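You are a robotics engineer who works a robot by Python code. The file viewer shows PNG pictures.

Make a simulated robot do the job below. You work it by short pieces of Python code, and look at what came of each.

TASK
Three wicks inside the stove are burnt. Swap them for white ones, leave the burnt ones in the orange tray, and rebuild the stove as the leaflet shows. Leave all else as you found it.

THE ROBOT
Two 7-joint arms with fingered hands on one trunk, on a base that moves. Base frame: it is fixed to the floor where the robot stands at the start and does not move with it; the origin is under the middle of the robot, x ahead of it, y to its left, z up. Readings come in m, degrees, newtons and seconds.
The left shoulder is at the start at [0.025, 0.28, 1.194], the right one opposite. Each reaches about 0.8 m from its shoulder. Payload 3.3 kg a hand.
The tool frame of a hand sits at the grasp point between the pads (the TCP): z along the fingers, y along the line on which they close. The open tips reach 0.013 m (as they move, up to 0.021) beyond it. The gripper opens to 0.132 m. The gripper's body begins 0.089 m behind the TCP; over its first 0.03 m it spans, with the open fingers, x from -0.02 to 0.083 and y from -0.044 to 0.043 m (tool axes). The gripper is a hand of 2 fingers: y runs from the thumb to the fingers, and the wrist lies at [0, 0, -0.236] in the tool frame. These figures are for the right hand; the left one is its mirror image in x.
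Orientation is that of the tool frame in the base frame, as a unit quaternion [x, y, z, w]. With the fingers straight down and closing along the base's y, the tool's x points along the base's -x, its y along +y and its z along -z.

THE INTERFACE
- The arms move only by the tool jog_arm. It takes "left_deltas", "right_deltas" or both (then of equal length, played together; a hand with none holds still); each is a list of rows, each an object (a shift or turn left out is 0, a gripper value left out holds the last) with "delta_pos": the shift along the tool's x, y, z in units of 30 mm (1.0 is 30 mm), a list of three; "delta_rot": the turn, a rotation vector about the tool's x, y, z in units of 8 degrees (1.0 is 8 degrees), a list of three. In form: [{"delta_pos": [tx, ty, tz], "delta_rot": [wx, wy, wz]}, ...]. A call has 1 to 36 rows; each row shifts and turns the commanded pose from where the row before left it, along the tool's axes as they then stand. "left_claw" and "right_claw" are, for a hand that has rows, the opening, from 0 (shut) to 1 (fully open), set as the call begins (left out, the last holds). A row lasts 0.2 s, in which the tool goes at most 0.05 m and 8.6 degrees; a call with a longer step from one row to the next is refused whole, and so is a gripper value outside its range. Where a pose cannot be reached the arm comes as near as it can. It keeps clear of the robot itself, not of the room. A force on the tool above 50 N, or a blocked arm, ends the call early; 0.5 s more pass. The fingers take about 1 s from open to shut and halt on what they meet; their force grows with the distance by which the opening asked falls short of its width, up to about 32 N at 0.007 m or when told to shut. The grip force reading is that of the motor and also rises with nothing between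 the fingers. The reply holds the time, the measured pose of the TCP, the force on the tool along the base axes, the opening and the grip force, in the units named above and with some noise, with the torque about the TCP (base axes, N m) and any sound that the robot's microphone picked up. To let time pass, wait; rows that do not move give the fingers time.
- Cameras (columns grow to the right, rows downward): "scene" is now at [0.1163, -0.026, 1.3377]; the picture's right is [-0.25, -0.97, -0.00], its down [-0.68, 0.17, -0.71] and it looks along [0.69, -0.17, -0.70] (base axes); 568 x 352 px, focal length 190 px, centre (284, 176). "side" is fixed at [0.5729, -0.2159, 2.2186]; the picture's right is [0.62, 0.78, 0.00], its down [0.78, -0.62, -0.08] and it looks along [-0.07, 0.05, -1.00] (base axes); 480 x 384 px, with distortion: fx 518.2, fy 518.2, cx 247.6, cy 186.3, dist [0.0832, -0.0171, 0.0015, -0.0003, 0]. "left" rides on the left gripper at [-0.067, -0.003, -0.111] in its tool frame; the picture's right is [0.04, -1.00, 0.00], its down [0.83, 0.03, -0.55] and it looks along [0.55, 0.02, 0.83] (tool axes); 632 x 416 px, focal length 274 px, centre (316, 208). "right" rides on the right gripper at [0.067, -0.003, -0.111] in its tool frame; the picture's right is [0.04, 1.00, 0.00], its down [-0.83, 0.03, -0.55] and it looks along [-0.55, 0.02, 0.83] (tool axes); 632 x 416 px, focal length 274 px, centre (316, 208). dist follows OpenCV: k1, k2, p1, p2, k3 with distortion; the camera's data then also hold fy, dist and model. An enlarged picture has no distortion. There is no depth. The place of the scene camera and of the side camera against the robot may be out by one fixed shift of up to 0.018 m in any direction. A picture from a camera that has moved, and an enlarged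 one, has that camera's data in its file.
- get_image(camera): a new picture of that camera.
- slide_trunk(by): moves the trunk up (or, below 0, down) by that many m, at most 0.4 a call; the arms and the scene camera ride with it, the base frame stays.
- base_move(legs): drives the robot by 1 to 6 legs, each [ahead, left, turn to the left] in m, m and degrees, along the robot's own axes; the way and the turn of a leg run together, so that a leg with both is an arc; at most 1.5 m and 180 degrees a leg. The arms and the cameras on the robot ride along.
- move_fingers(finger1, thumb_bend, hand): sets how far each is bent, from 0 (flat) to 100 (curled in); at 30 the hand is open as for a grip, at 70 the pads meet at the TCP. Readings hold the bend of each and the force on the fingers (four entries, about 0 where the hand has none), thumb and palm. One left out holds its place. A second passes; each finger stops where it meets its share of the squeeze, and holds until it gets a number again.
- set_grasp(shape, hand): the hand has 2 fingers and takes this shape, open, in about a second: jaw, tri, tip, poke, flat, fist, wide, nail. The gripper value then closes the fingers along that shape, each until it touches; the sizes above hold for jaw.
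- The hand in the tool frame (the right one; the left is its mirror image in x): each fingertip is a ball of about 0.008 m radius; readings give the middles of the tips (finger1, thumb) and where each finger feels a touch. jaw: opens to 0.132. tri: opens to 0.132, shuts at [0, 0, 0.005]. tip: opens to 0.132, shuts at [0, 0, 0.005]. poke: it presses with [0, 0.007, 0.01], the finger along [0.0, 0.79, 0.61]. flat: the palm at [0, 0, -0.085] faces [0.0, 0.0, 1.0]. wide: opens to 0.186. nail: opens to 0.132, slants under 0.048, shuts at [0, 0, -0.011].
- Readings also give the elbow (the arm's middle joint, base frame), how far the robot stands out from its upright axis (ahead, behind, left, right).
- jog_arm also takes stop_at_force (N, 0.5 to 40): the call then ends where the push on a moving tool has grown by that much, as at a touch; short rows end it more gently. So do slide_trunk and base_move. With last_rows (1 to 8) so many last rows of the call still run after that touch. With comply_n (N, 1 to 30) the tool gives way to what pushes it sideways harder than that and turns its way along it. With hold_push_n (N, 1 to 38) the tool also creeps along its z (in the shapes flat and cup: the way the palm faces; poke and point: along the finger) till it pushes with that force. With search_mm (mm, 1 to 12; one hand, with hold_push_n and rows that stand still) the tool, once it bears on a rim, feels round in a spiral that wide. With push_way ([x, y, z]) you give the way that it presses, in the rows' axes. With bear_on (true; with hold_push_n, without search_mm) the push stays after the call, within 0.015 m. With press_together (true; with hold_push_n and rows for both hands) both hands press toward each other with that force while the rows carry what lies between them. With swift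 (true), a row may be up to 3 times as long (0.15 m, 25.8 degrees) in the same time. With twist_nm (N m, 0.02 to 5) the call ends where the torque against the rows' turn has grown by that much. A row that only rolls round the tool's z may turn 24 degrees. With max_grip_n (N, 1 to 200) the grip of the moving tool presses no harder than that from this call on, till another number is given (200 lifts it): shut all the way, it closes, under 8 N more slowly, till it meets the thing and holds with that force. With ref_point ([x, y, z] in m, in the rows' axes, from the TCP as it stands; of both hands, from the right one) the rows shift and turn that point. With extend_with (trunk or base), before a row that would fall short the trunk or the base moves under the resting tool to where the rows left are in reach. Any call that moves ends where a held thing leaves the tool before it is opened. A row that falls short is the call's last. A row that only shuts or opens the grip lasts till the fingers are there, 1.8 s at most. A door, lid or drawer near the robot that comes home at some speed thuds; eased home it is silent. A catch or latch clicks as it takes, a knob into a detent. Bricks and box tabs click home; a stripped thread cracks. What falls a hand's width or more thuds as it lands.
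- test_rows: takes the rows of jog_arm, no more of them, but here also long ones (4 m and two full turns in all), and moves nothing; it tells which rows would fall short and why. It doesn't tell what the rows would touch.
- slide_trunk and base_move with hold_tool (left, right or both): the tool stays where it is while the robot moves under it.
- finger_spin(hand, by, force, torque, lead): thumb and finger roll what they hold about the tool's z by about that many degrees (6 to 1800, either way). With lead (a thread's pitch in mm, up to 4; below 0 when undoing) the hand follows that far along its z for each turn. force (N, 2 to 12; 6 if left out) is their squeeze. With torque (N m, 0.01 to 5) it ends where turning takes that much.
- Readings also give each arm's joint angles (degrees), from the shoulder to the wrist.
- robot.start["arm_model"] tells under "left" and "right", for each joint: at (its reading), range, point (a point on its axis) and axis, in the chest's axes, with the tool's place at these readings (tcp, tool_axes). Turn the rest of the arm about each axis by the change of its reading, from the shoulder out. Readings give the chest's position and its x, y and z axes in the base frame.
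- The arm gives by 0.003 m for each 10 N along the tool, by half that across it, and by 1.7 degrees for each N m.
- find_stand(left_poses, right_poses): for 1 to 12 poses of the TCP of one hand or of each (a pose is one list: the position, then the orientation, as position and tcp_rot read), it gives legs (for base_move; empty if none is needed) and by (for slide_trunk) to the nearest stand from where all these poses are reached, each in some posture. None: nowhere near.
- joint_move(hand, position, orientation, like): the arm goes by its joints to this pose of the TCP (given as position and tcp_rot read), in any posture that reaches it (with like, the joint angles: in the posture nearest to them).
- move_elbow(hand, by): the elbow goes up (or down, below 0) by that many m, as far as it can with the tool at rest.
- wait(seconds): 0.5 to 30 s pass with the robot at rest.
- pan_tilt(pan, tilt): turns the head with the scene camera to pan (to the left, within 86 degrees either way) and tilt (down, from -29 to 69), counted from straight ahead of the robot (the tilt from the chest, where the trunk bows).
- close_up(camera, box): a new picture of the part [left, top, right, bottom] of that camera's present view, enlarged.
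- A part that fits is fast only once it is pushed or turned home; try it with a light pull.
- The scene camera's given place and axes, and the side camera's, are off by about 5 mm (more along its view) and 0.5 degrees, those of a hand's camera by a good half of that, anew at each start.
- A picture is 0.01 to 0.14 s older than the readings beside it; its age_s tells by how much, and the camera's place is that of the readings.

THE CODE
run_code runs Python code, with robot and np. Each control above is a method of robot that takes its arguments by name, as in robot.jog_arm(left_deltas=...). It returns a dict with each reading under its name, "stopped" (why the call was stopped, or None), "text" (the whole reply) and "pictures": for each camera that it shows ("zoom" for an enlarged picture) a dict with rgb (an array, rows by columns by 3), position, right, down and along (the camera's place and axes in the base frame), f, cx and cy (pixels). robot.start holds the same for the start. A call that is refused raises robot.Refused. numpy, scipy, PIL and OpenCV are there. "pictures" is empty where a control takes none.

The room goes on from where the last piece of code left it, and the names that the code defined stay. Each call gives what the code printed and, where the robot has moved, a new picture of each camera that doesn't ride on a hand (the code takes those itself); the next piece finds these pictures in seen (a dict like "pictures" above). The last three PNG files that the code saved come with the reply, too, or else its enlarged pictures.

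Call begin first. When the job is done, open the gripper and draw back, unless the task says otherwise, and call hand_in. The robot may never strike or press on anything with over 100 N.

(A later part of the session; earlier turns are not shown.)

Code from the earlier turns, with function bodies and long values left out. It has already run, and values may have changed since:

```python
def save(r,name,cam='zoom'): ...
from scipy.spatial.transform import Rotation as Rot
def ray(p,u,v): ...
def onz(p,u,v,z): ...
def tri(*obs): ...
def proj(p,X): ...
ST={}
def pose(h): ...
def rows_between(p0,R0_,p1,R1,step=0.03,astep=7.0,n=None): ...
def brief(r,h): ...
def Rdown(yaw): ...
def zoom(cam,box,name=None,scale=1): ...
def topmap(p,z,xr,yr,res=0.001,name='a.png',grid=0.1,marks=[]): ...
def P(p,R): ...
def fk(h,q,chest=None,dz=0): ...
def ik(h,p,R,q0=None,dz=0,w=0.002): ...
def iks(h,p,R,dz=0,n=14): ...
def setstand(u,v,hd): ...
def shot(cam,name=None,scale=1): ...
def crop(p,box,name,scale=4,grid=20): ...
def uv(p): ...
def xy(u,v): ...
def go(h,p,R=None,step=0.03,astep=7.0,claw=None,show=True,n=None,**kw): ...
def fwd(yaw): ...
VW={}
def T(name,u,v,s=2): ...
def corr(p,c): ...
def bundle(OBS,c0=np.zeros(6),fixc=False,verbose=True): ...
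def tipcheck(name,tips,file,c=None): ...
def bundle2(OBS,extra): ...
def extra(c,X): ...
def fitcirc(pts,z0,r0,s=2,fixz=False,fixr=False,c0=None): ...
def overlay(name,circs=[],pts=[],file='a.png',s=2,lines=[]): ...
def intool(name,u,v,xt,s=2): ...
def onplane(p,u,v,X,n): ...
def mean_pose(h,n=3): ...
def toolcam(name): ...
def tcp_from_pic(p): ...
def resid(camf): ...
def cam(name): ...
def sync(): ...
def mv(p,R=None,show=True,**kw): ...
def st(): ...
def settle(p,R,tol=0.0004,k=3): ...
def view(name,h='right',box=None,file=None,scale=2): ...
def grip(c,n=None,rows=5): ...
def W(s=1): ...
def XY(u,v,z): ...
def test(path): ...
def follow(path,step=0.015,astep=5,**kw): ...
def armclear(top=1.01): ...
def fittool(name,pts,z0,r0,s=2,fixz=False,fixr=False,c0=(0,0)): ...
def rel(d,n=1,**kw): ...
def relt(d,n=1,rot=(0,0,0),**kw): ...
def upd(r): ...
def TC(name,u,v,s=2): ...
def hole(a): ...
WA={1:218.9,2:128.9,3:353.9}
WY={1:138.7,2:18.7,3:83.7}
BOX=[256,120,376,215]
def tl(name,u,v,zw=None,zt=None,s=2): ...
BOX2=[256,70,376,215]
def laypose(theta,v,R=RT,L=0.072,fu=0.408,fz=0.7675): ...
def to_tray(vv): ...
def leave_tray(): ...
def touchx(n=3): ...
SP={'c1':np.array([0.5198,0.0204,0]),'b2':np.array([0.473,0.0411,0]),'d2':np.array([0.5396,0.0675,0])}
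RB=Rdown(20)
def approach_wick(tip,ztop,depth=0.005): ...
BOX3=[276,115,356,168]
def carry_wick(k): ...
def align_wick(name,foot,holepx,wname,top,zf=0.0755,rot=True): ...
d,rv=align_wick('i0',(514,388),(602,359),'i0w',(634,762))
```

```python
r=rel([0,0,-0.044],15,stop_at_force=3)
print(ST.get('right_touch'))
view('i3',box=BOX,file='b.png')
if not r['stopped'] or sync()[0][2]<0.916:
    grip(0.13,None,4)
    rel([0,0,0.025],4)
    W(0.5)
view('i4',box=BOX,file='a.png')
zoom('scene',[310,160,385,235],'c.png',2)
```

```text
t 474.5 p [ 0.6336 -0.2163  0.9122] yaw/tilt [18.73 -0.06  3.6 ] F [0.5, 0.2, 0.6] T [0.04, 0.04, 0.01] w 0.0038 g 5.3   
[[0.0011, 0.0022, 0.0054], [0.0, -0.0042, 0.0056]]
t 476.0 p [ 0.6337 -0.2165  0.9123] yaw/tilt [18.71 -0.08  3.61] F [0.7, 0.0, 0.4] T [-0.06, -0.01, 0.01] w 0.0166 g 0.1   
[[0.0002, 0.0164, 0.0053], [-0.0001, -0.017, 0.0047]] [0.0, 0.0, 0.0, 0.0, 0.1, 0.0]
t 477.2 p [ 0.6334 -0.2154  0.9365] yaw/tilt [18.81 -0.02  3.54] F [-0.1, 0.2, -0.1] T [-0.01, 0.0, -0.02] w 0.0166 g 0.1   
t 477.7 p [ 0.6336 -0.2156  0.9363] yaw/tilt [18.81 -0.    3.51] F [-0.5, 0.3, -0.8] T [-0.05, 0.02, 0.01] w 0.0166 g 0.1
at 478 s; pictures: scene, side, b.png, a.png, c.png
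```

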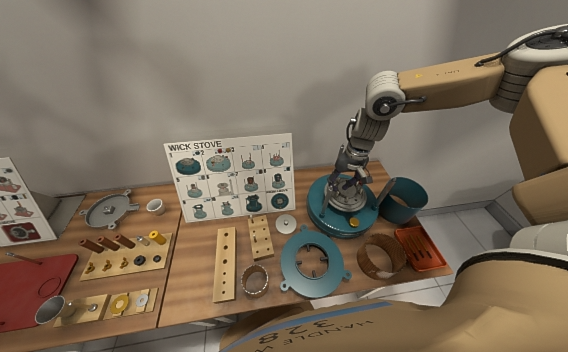

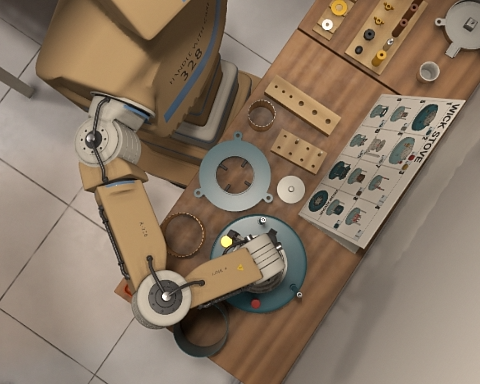

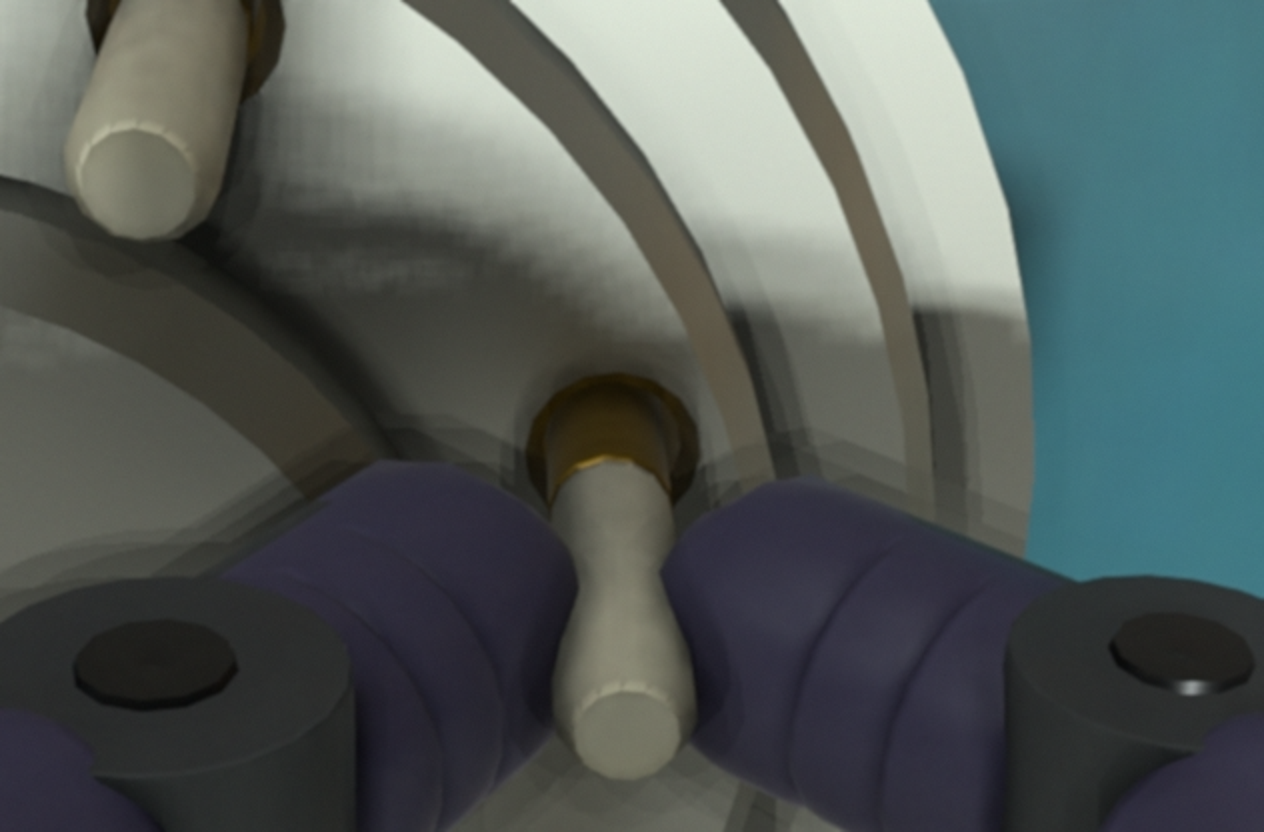

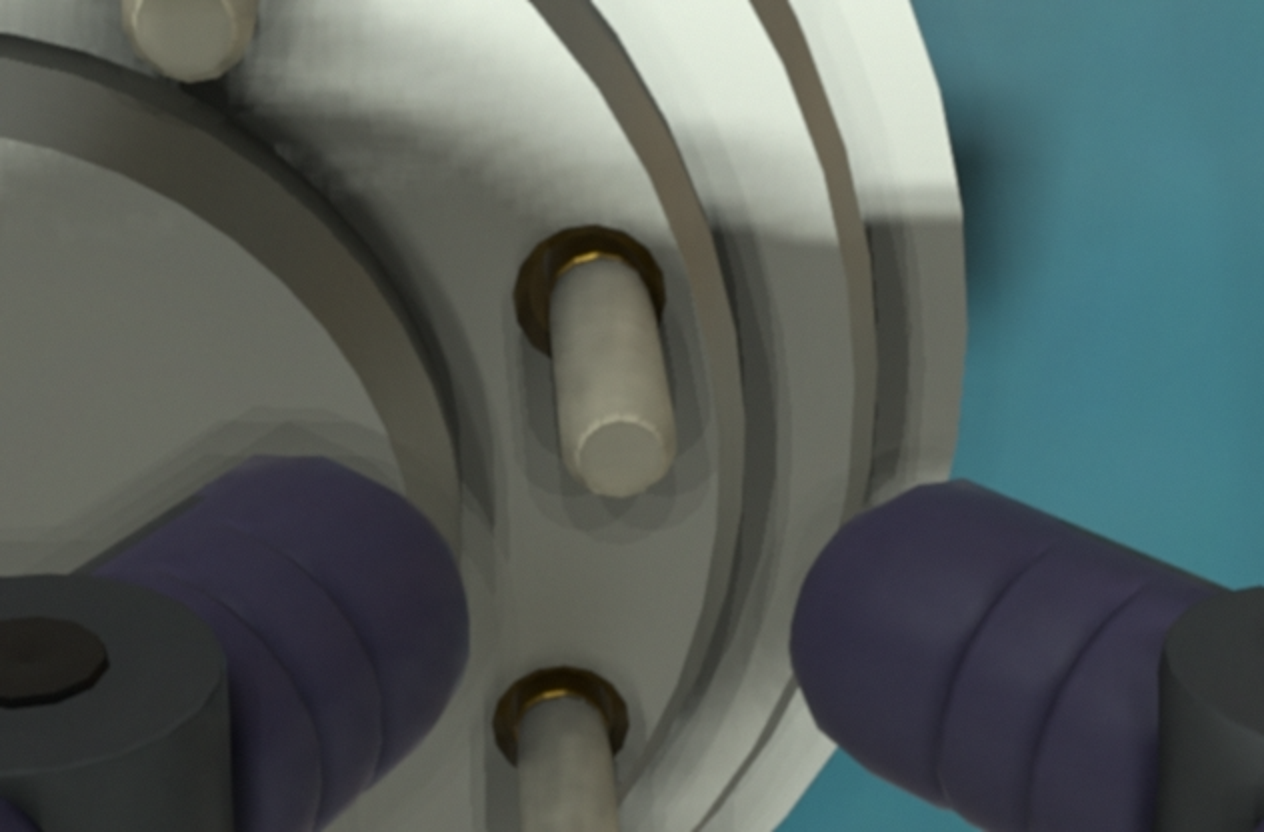

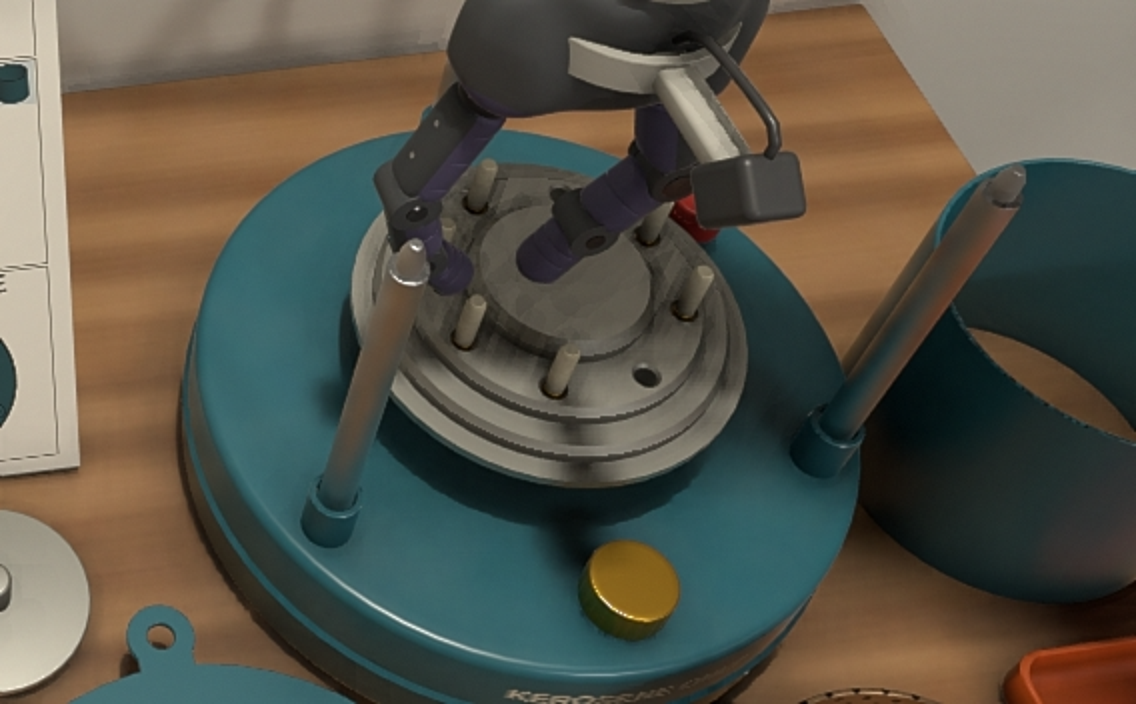

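```python
def to_spare(nm):
    t,R=sync()
    mv([t[0],t[1],1.05],R,step=0.02)
    mv(XY(0.48,-0.17,1.05),RB,claw=0.17)
    mv(SP[nm]+[0,0,0.93],RB)
    mv(SP[nm]+[0,0,0.866],RB,step=0.012)
    W(1);print(ST['right_joint angles'])
    view('k0',box=BOX,file='a.png')
to_spare('b2')
```

```text
t 479.3 p [ 0.6319 -0.2175  1.0515] yaw/tilt [18.81 -0.04  3.61] F [0.5, 0.2, -0.4] T [-0.03, -0.02, 0.02] w 0.0167 g 0.0   
t 482.0 p [ 0.511  -0.0233  1.0487] yaw/tilt [19.74  0.08 -0.21] F [-0.5, 0.3, -0.2] T [-0.03, 0.0, 0.0] w 0.0222 g 0.0   
t 483.5 p [0.4716 0.0417 0.9311] yaw/tilt [20.18  0.19 -0.02] F [-0.6, 0.2, -0.9] T [0.01, -0.04, 0.0] w 0.0222 g 0.0   
t 485.1 p [0.4721 0.0407 0.8654] yaw/tilt [20.15 -0.33  0.24] F [0.6, 0.2, -0.6] T [0.01, 0.04, 0.0] w 0.0222 g 0.1   
t 486.1 p [0.4735 0.0411 0.8651] yaw/tilt [20.19 -0.35  0.32] F [-0.1, -0.6, -0.1] T [-0.03, 0.01, 0.0] w 0.0222 g 0.1   
[90.7, -3.8, -122.2, 81.9, -57.8, 4.0, 99.4]
at 486 s; pictures: scene, side, a.png
```

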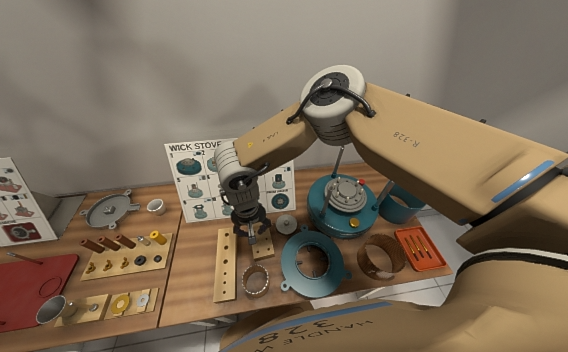

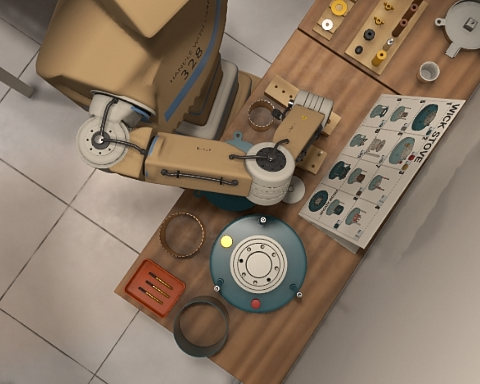

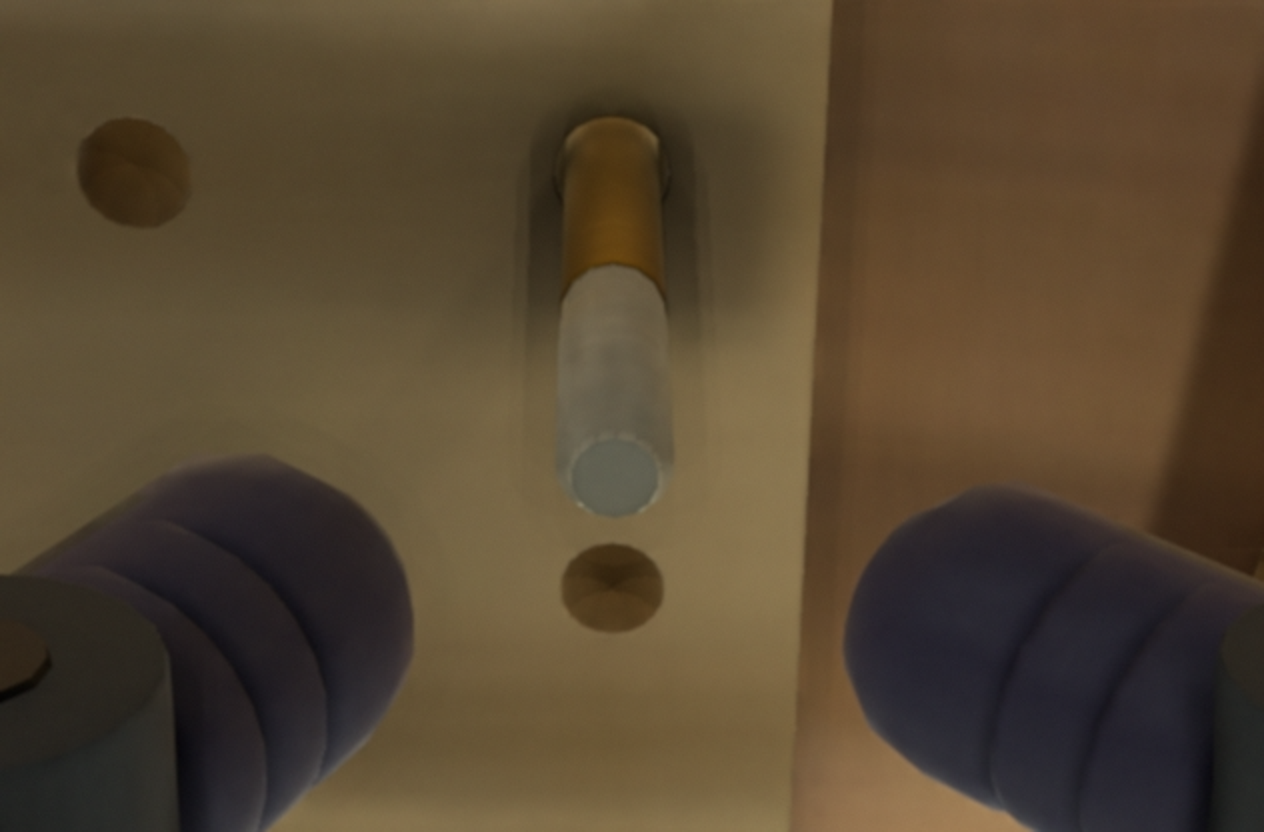

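```python
x=tl('k0',616,476,zt=0.0218);print(x)
relt([x[0]-0.0004,x[1]-0.0006,0],1)
relt([0,0,0.0218+0.005],8,stop_at_force=3)
W(0.5)
view('k1',box=BOX,file='a.png')
grip(0,5,5);tx=touchx()
view('k2',box=BOX,file='b.png')
```

```text
[ 0.0004 -0.0001  0.0218]
t 486.6 p [0.4729 0.0405 0.866 ] yaw/tilt [20.22 -0.28  0.34] F [1.2, -0.5, -1.0] T [-0.01, -0.02, 0.01] w 0.0222 g 0.1   
t 488.6 p [0.4733 0.0416 0.8386] yaw/tilt [20.23 -0.2   0.31] F [0.9, 0.9, -0.1] T [0.01, -0.02, -0.01] w 0.0222 g 0.2   
t 489.1 p [0.4731 0.0416 0.8386] yaw/tilt [20.24 -0.22  0.33] F [-0.6, 0.3, 0.2] T [0.01, -0.01, 0.03] w 0.0222 g 0.0   
t 491.1 p [0.4731 0.0416 0.8386] yaw/tilt [20.24 -0.21  0.33] F [0.3, 0.8, 0.4] T [0.03, 0.0, -0.04] w 0.003 g 4.7   
[[-0.0009, 0.0104, 0.0052], [-0.0004, -0.0096, 0.0057]] [4.4, 0.0, 0.0, 0.2, 4.6, 0.0]
touch mean [ 0.001   0.0037  0.0054  0.0002 -0.0032  0.0046] x [0.0003 0.0002 0.0016 0.0003 0.0011 0.0002] w 0.003 g 4.5
at 493 s; pictures: scene, side, a.png, b.png
```

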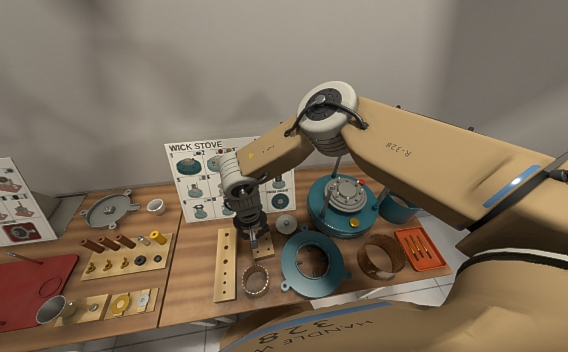

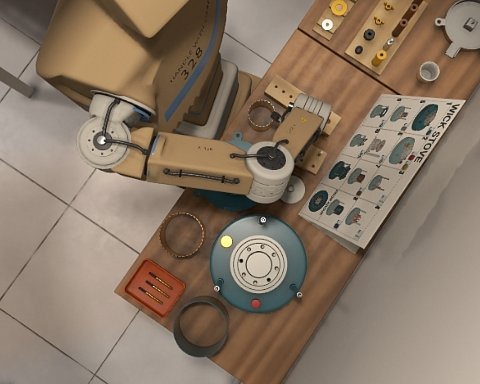

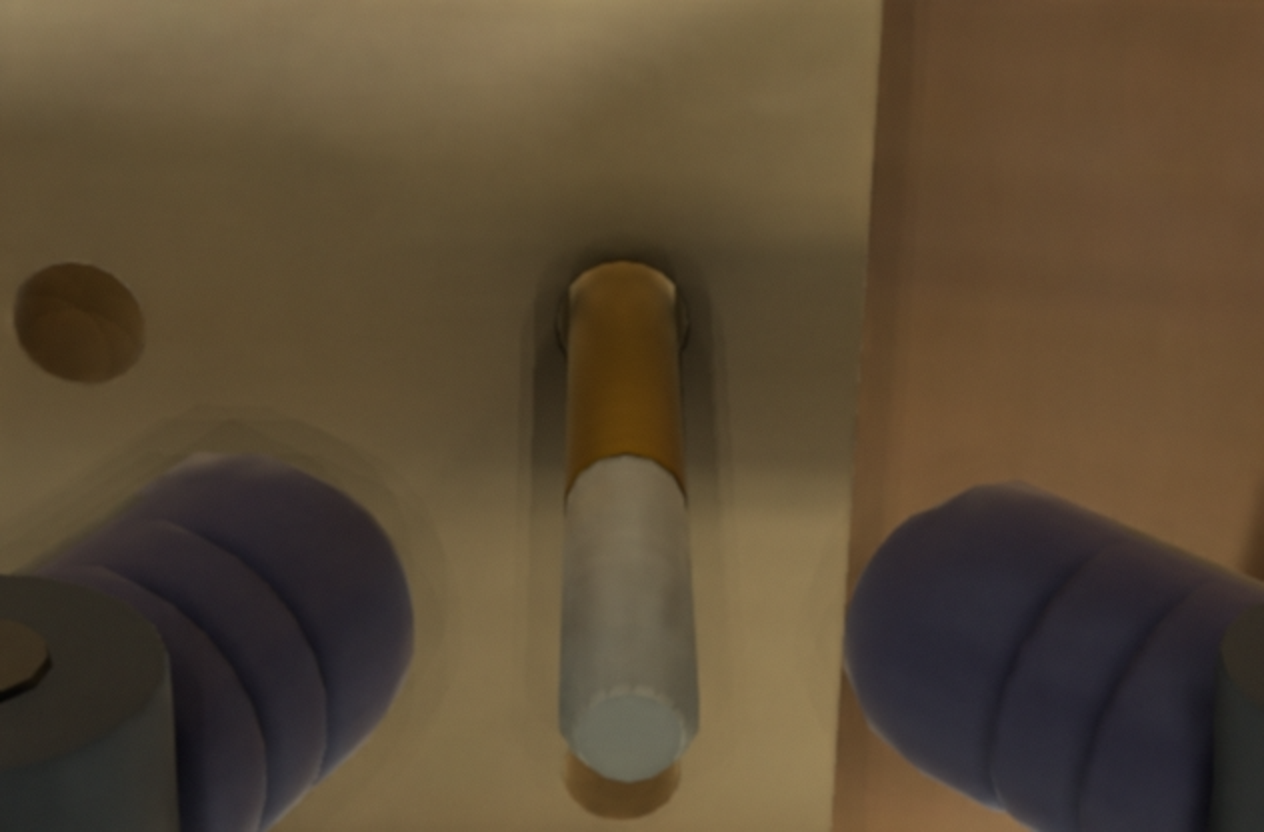

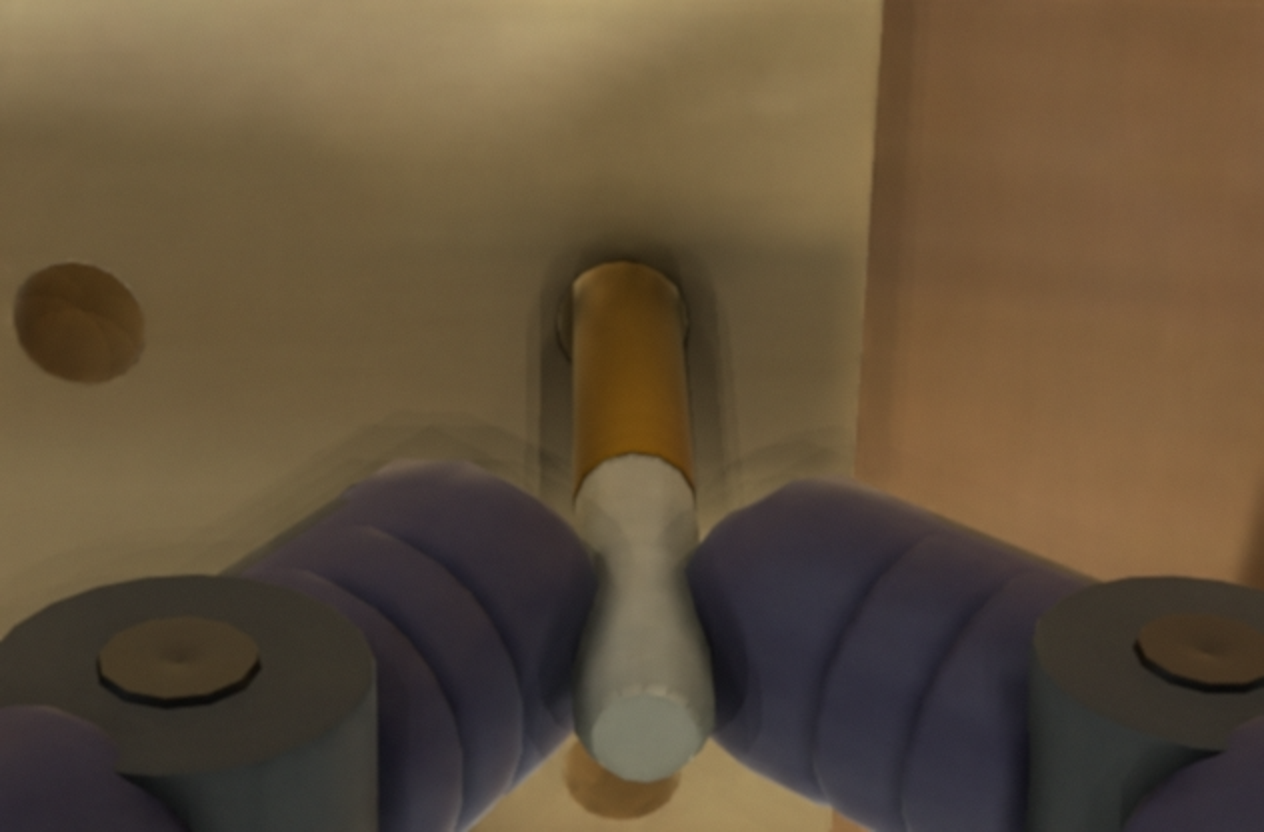

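```python
grip(0.12,None,3)
relt([0.0005,0,0],2);W(0.5)
grip(0,5,4);tx=touchx()
view('k2',box=BOX,file='c.png')
if tx is not None and abs(tx)<0.00055:
    ok=carry_wick(3);print(ok)
    view('i0',box=BOX3,file='a.png')
    view('i0w',box=BOX2,file='b.png')
```

```text
t 494.1 p [0.4731 0.0416 0.8387] yaw/tilt [20.24 -0.22  0.33] F [-0.2, -0.5, 0.2] T [-0.01, -0.01, -0.02] w 0.015 g 0.0   
[[-0.0001, 0.0165, 0.006], [-0.0004, -0.0169, 0.0049]] [0.0, 0.2, 0.0, 0.0, 0.0, 0.0]
t 494.5 p [0.4731 0.0416 0.8387] yaw/tilt [20.24 -0.22  0.33] F [-0.4, -0.2, 1.4] T [-0.01, 0.0, 0.01] w 0.015 g 0.1   
t 495.0 p [0.4731 0.0416 0.8387] yaw/tilt [20.24 -0.22  0.33] F [-0.4, -1.8, 0.4] T [0.02, 0.0, -0.02] w 0.015 g 0.0   
t 496.6 p [0.4731 0.0416 0.8386] yaw/tilt [20.25 -0.21  0.34] F [1.3, 0.7, -0.2] T [0.01, 0.0, 0.03] w 0.0015 g 5.2   
[[-0.0001, 0.01, 0.0065], [0.0003, -0.0093, 0.005]] [5.4, 0.0, 0.0, 0.1, 5.4, 0.0]
touch mean [ 0.0011  0.0042  0.006   0.001  -0.0027  0.0053] x [0.0009 0.0005 0.0014 0.0013 0.0011 0.0012] w 0.0015 g 5.1
at 498 s; pictures: scene, side, c.png
```

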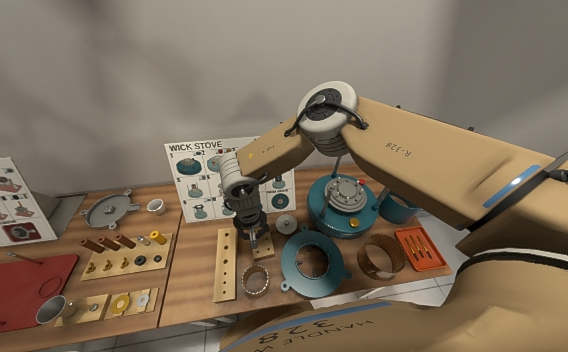

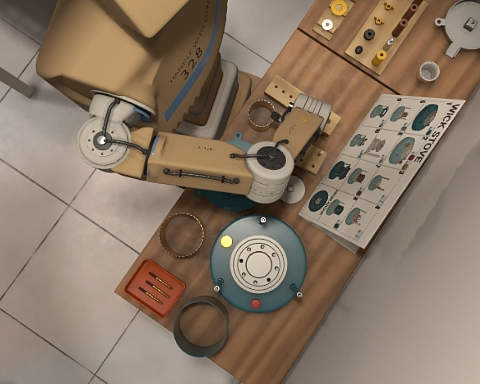

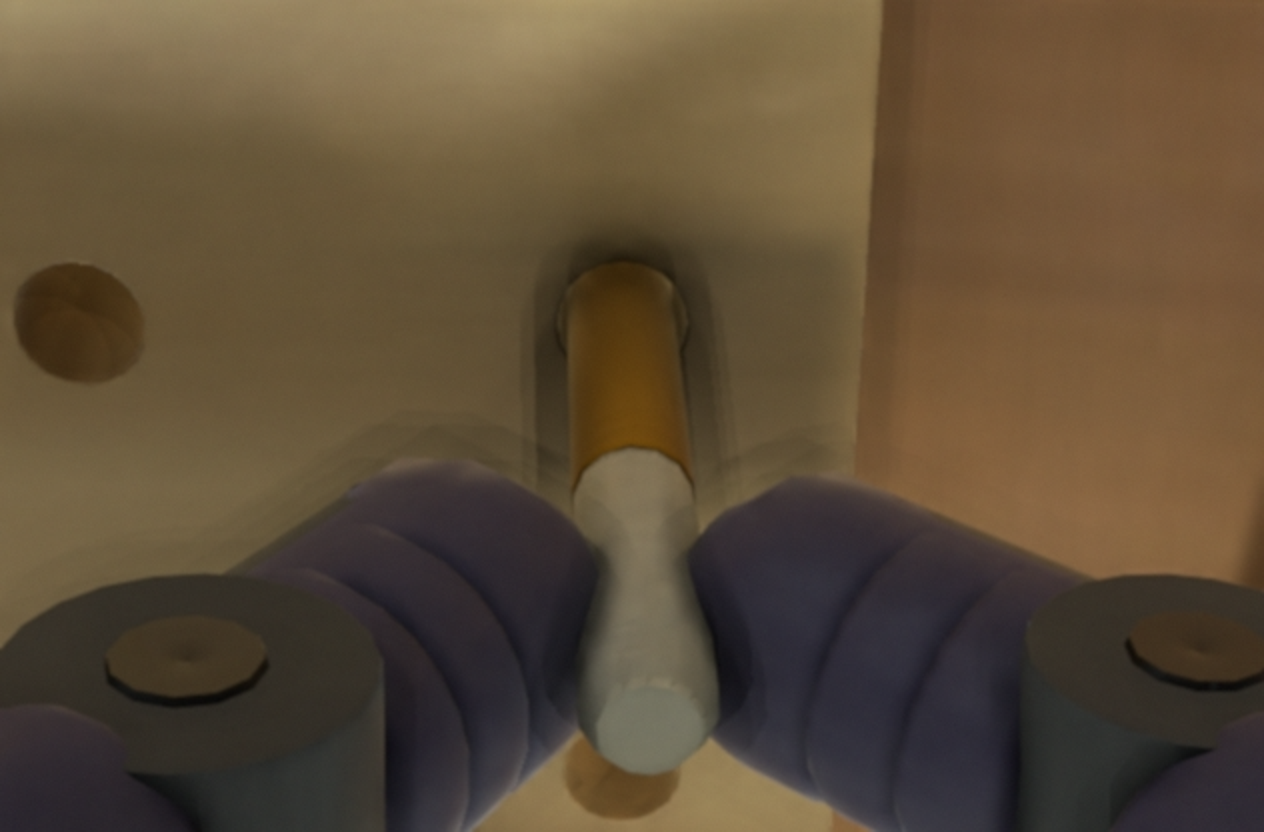

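```python
grip(0.12,None,3)
relt([0.0006,0,0],1);W(0.5)
view('k1',box=BOX,file='a.png')
grip(0,5,4);tx=touchx()
view('k2',box=BOX,file='c.png')
```

```text
t 499.6 p [0.4731 0.0416 0.8387] yaw/tilt [20.24 -0.22  0.33] F [0.2, 1.0, 0.4] T [0.0, 0.0, 0.0] w 0.0151 g 0.0   
[[0.0008, 0.0158, 0.0045], [-0.0002, -0.0157, 0.0041]] [0.1, 0.0, 0.1, 0.0, 0.0, 0.0]
t 499.9 p [0.4731 0.0416 0.8387] yaw/tilt [20.24 -0.22  0.33] F [0.0, -0.2, -0.6] T [-0.02, -0.01, 0.02] w 0.0155 g 0.2   
t 500.4 p [0.4731 0.0416 0.8387] yaw/tilt [20.24 -0.22  0.33] F [-0.4, 0.6, -0.3] T [0.0, 0.01, -0.01] w 0.0155 g 0.1   
t 502.0 p [0.4731 0.0416 0.8386] yaw/tilt [20.24 -0.21  0.33] F [0.5, 0.2, -0.8] T [0.0, -0.02, 0.02] w 0.0056 g 4.8   
[[-0.0004, 0.0099, 0.0041], [0.0003, -0.0097, 0.0034]] [4.0, 0.1, 0.0, 0.1, 4.0, 0.1]
touch mean [ 0.0008  0.0038  0.0037  0.001  -0.0035  0.0045] x [0.0009 0.0007 0.001  0.0011 0.0005 0.0011] w 0.0056 g 5.0
at 504 s; pictures: scene, side, a.png, c.png
```

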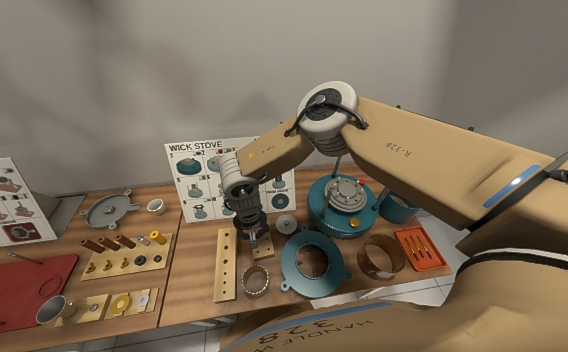

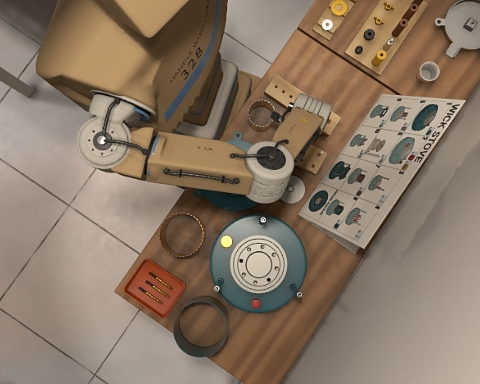

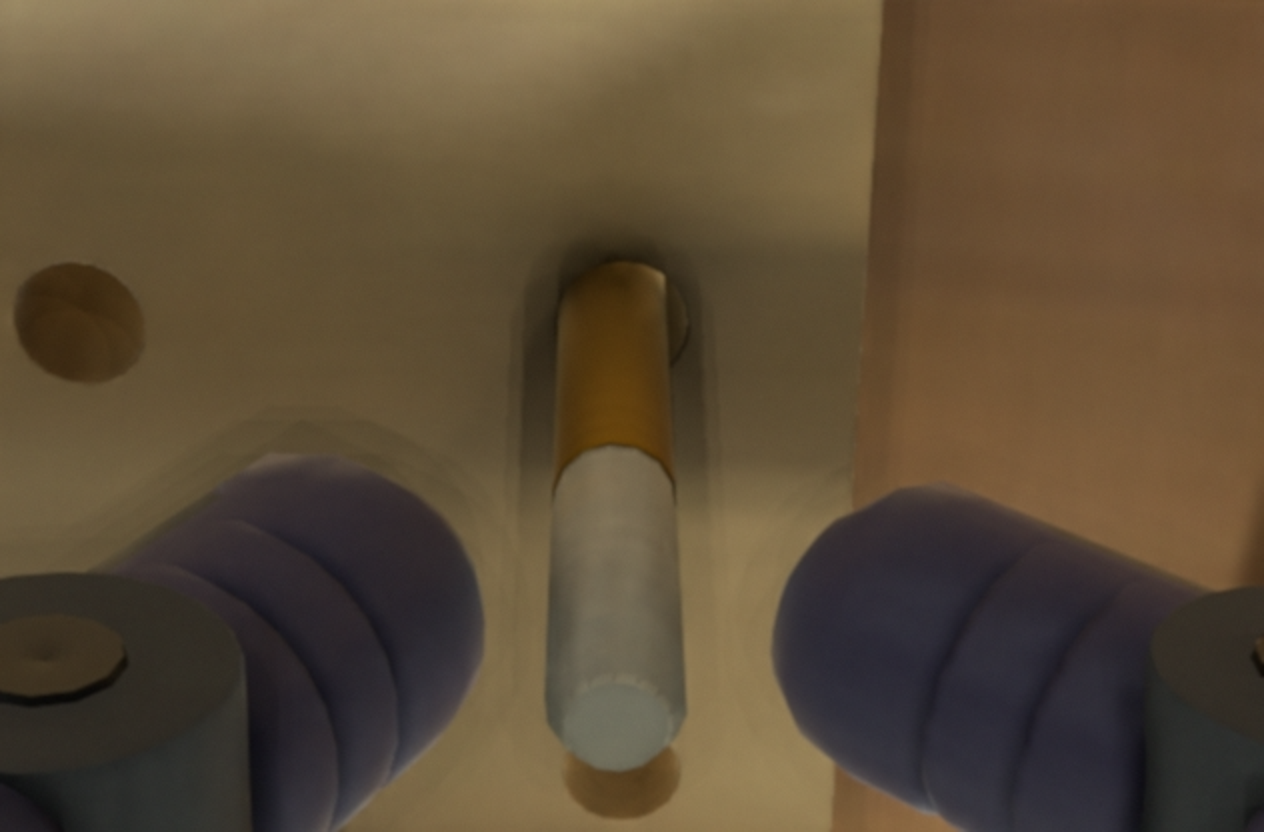

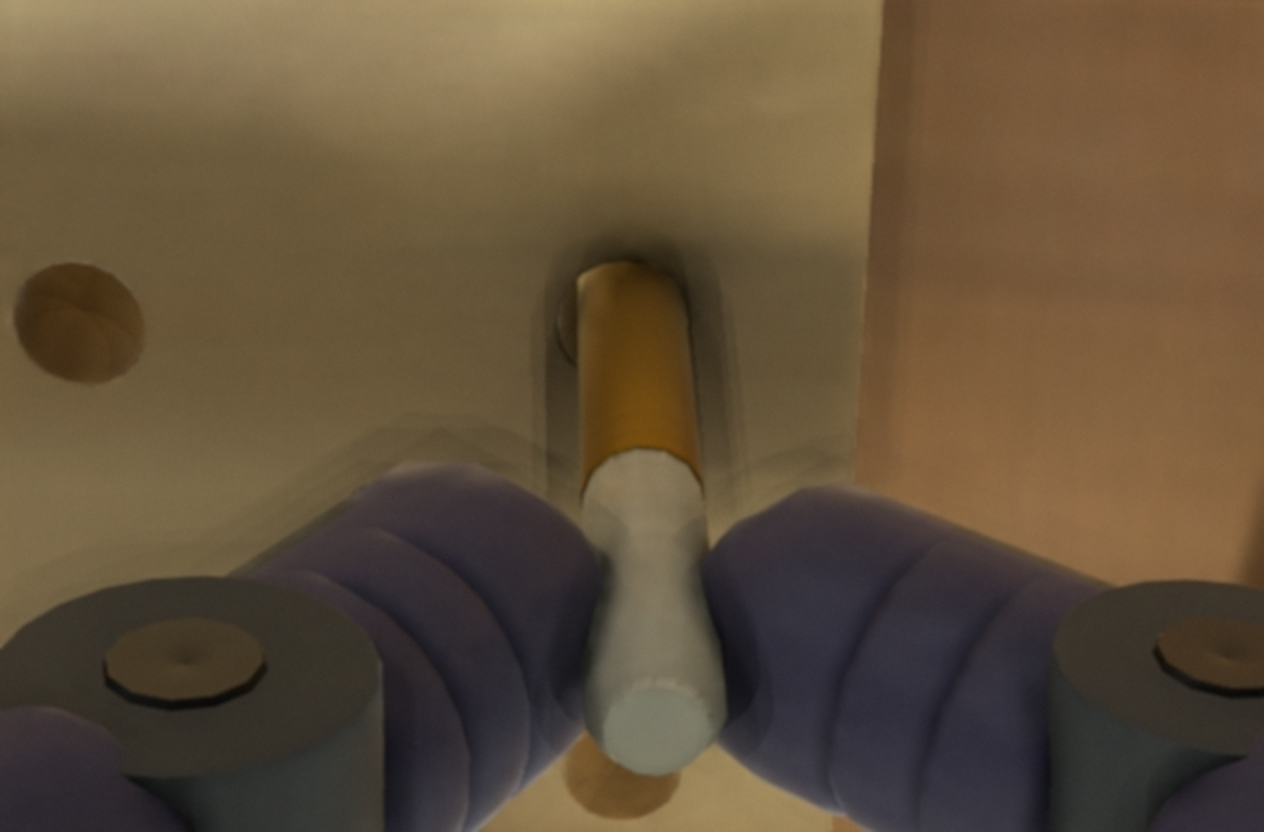

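```python
grip(0.13,None,3)
relt([0,0,-0.006],2);relt([0,0,0.006],3);W(0.5)
view('k1',box=BOX,file='a.png')
```

```text
t 504.9 p [0.4731 0.0416 0.8387] yaw/tilt [20.24 -0.22  0.33] F [-0.8, 0.4, -0.7] T [-0.03, -0.01, -0.03] w 0.0174 g 0.1   
[[-0.0001, 0.0156, 0.0054], [0.0006, -0.017, 0.0052]] [0.0, 0.0, 0.0, 0.0, 0.1, 0.2]
t 505.6 p [0.4727 0.0398 0.8451] yaw/tilt [20.27 -0.3   0.35] F [-0.8, 0.2, -0.3] T [0.01, -0.03, 0.02] w 0.0174 g 0.1   
t 506.5 p [0.4739 0.0405 0.8389] yaw/tilt [20.18 -0.38  0.24] F [-0.9, -0.7, -0.8] T [0.0, 0.0, -0.02] w 0.0174 g 0.0   
t 507.0 p [0.4737 0.0406 0.8389] yaw/tilt [20.19 -0.38  0.26] F [0.9, 0.3, -0.1] T [0.01, -0.02, -0.03] w 0.0174 g 0.1
at 507 s; pictures: scene, side, a.png
```

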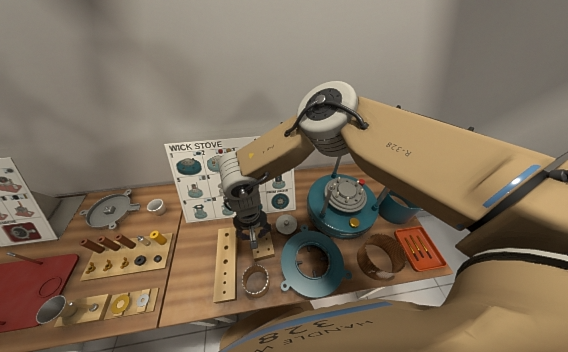

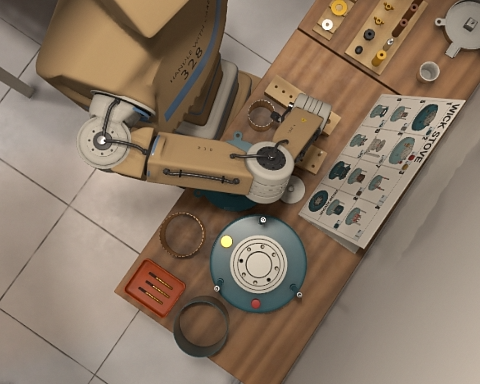

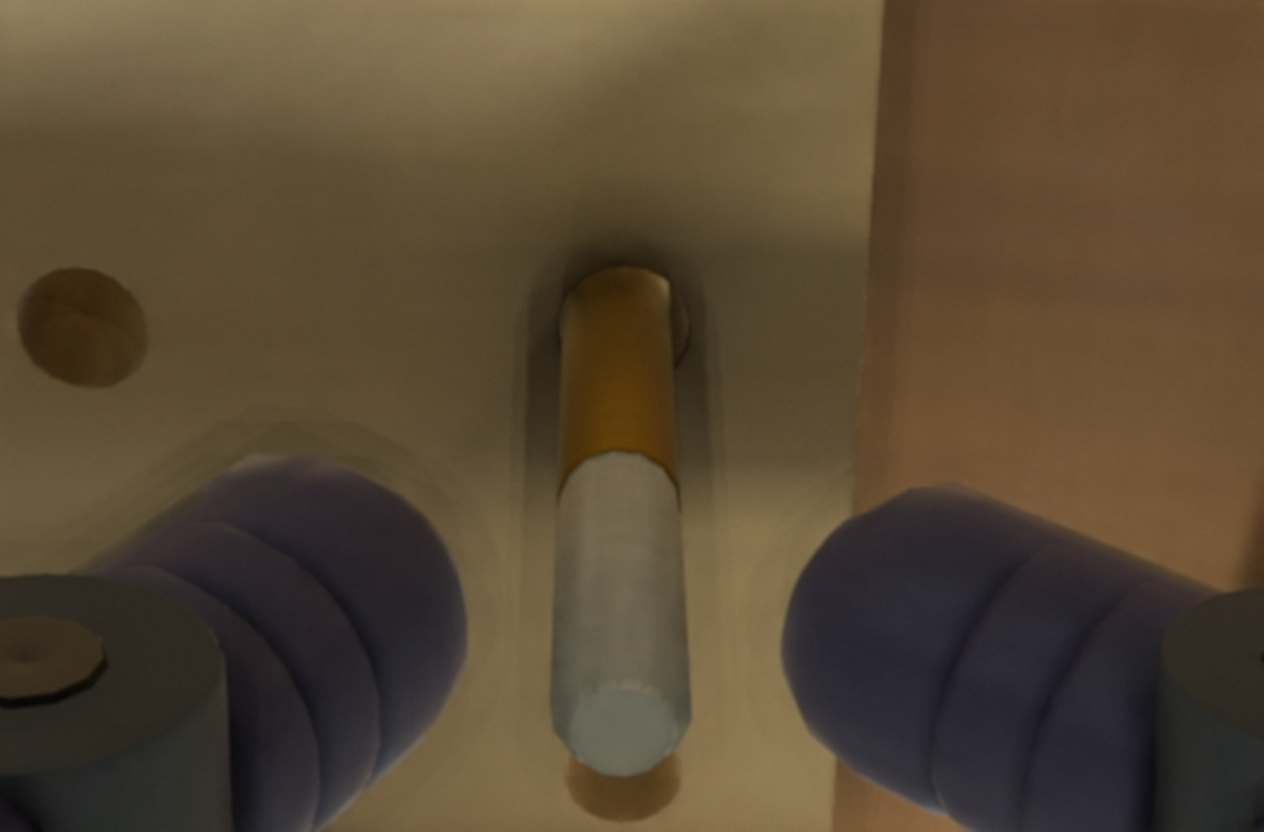

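```python
relt([0,0,-0.006],2);relt([0.0008,0,0.006],3);W(0.5)
view('k1',box=BOX,file='a.png')
grip(0,5,4);tx=touchx()
view('k2',box=BOX,file='c.png')
```

```text
t 507.7 p [0.4715 0.0416 0.8455] yaw/tilt [20.21 -0.26  0.45] F [0.6, -0.3, 0.1] T [-0.02, -0.02, -0.01] w 0.0174 g 0.0   
t 508.6 p [0.472  0.0404 0.8385] yaw/tilt [20.15 -0.36  0.19] F [0.6, -0.3, 1.0] T [-0.02, -0.01, 0.01] w 0.0174 g 0.0   
t 509.1 p [0.4718 0.0405 0.8386] yaw/tilt [20.16 -0.36  0.21] F [0.8, -0.3, -0.1] T [0.02, -0.01, -0.01] w 0.0174 g 0.1   
t 510.6 p [0.4718 0.0405 0.8386] yaw/tilt [20.15 -0.36  0.22] F [0.5, 0.5, 0.7] T [-0.01, 0.02, -0.01] w 0.0022 g 5.2   
[[-0.0001, 0.0104, 0.0048], [0.0004, -0.0089, 0.0049]] [5.0, 0.0, 0.1, 0.1, 4.9, 0.0]
touch mean [-0.0013  0.0048  0.0052 -0.0006 -0.0019  0.0049] x [-0.0013 -0.0003 -0.0014 -0.0005 -0.0012 -0.001 ] w 0.0019 g 4.4
at 512 s; pictures: scene, side, a.png, c.png
```

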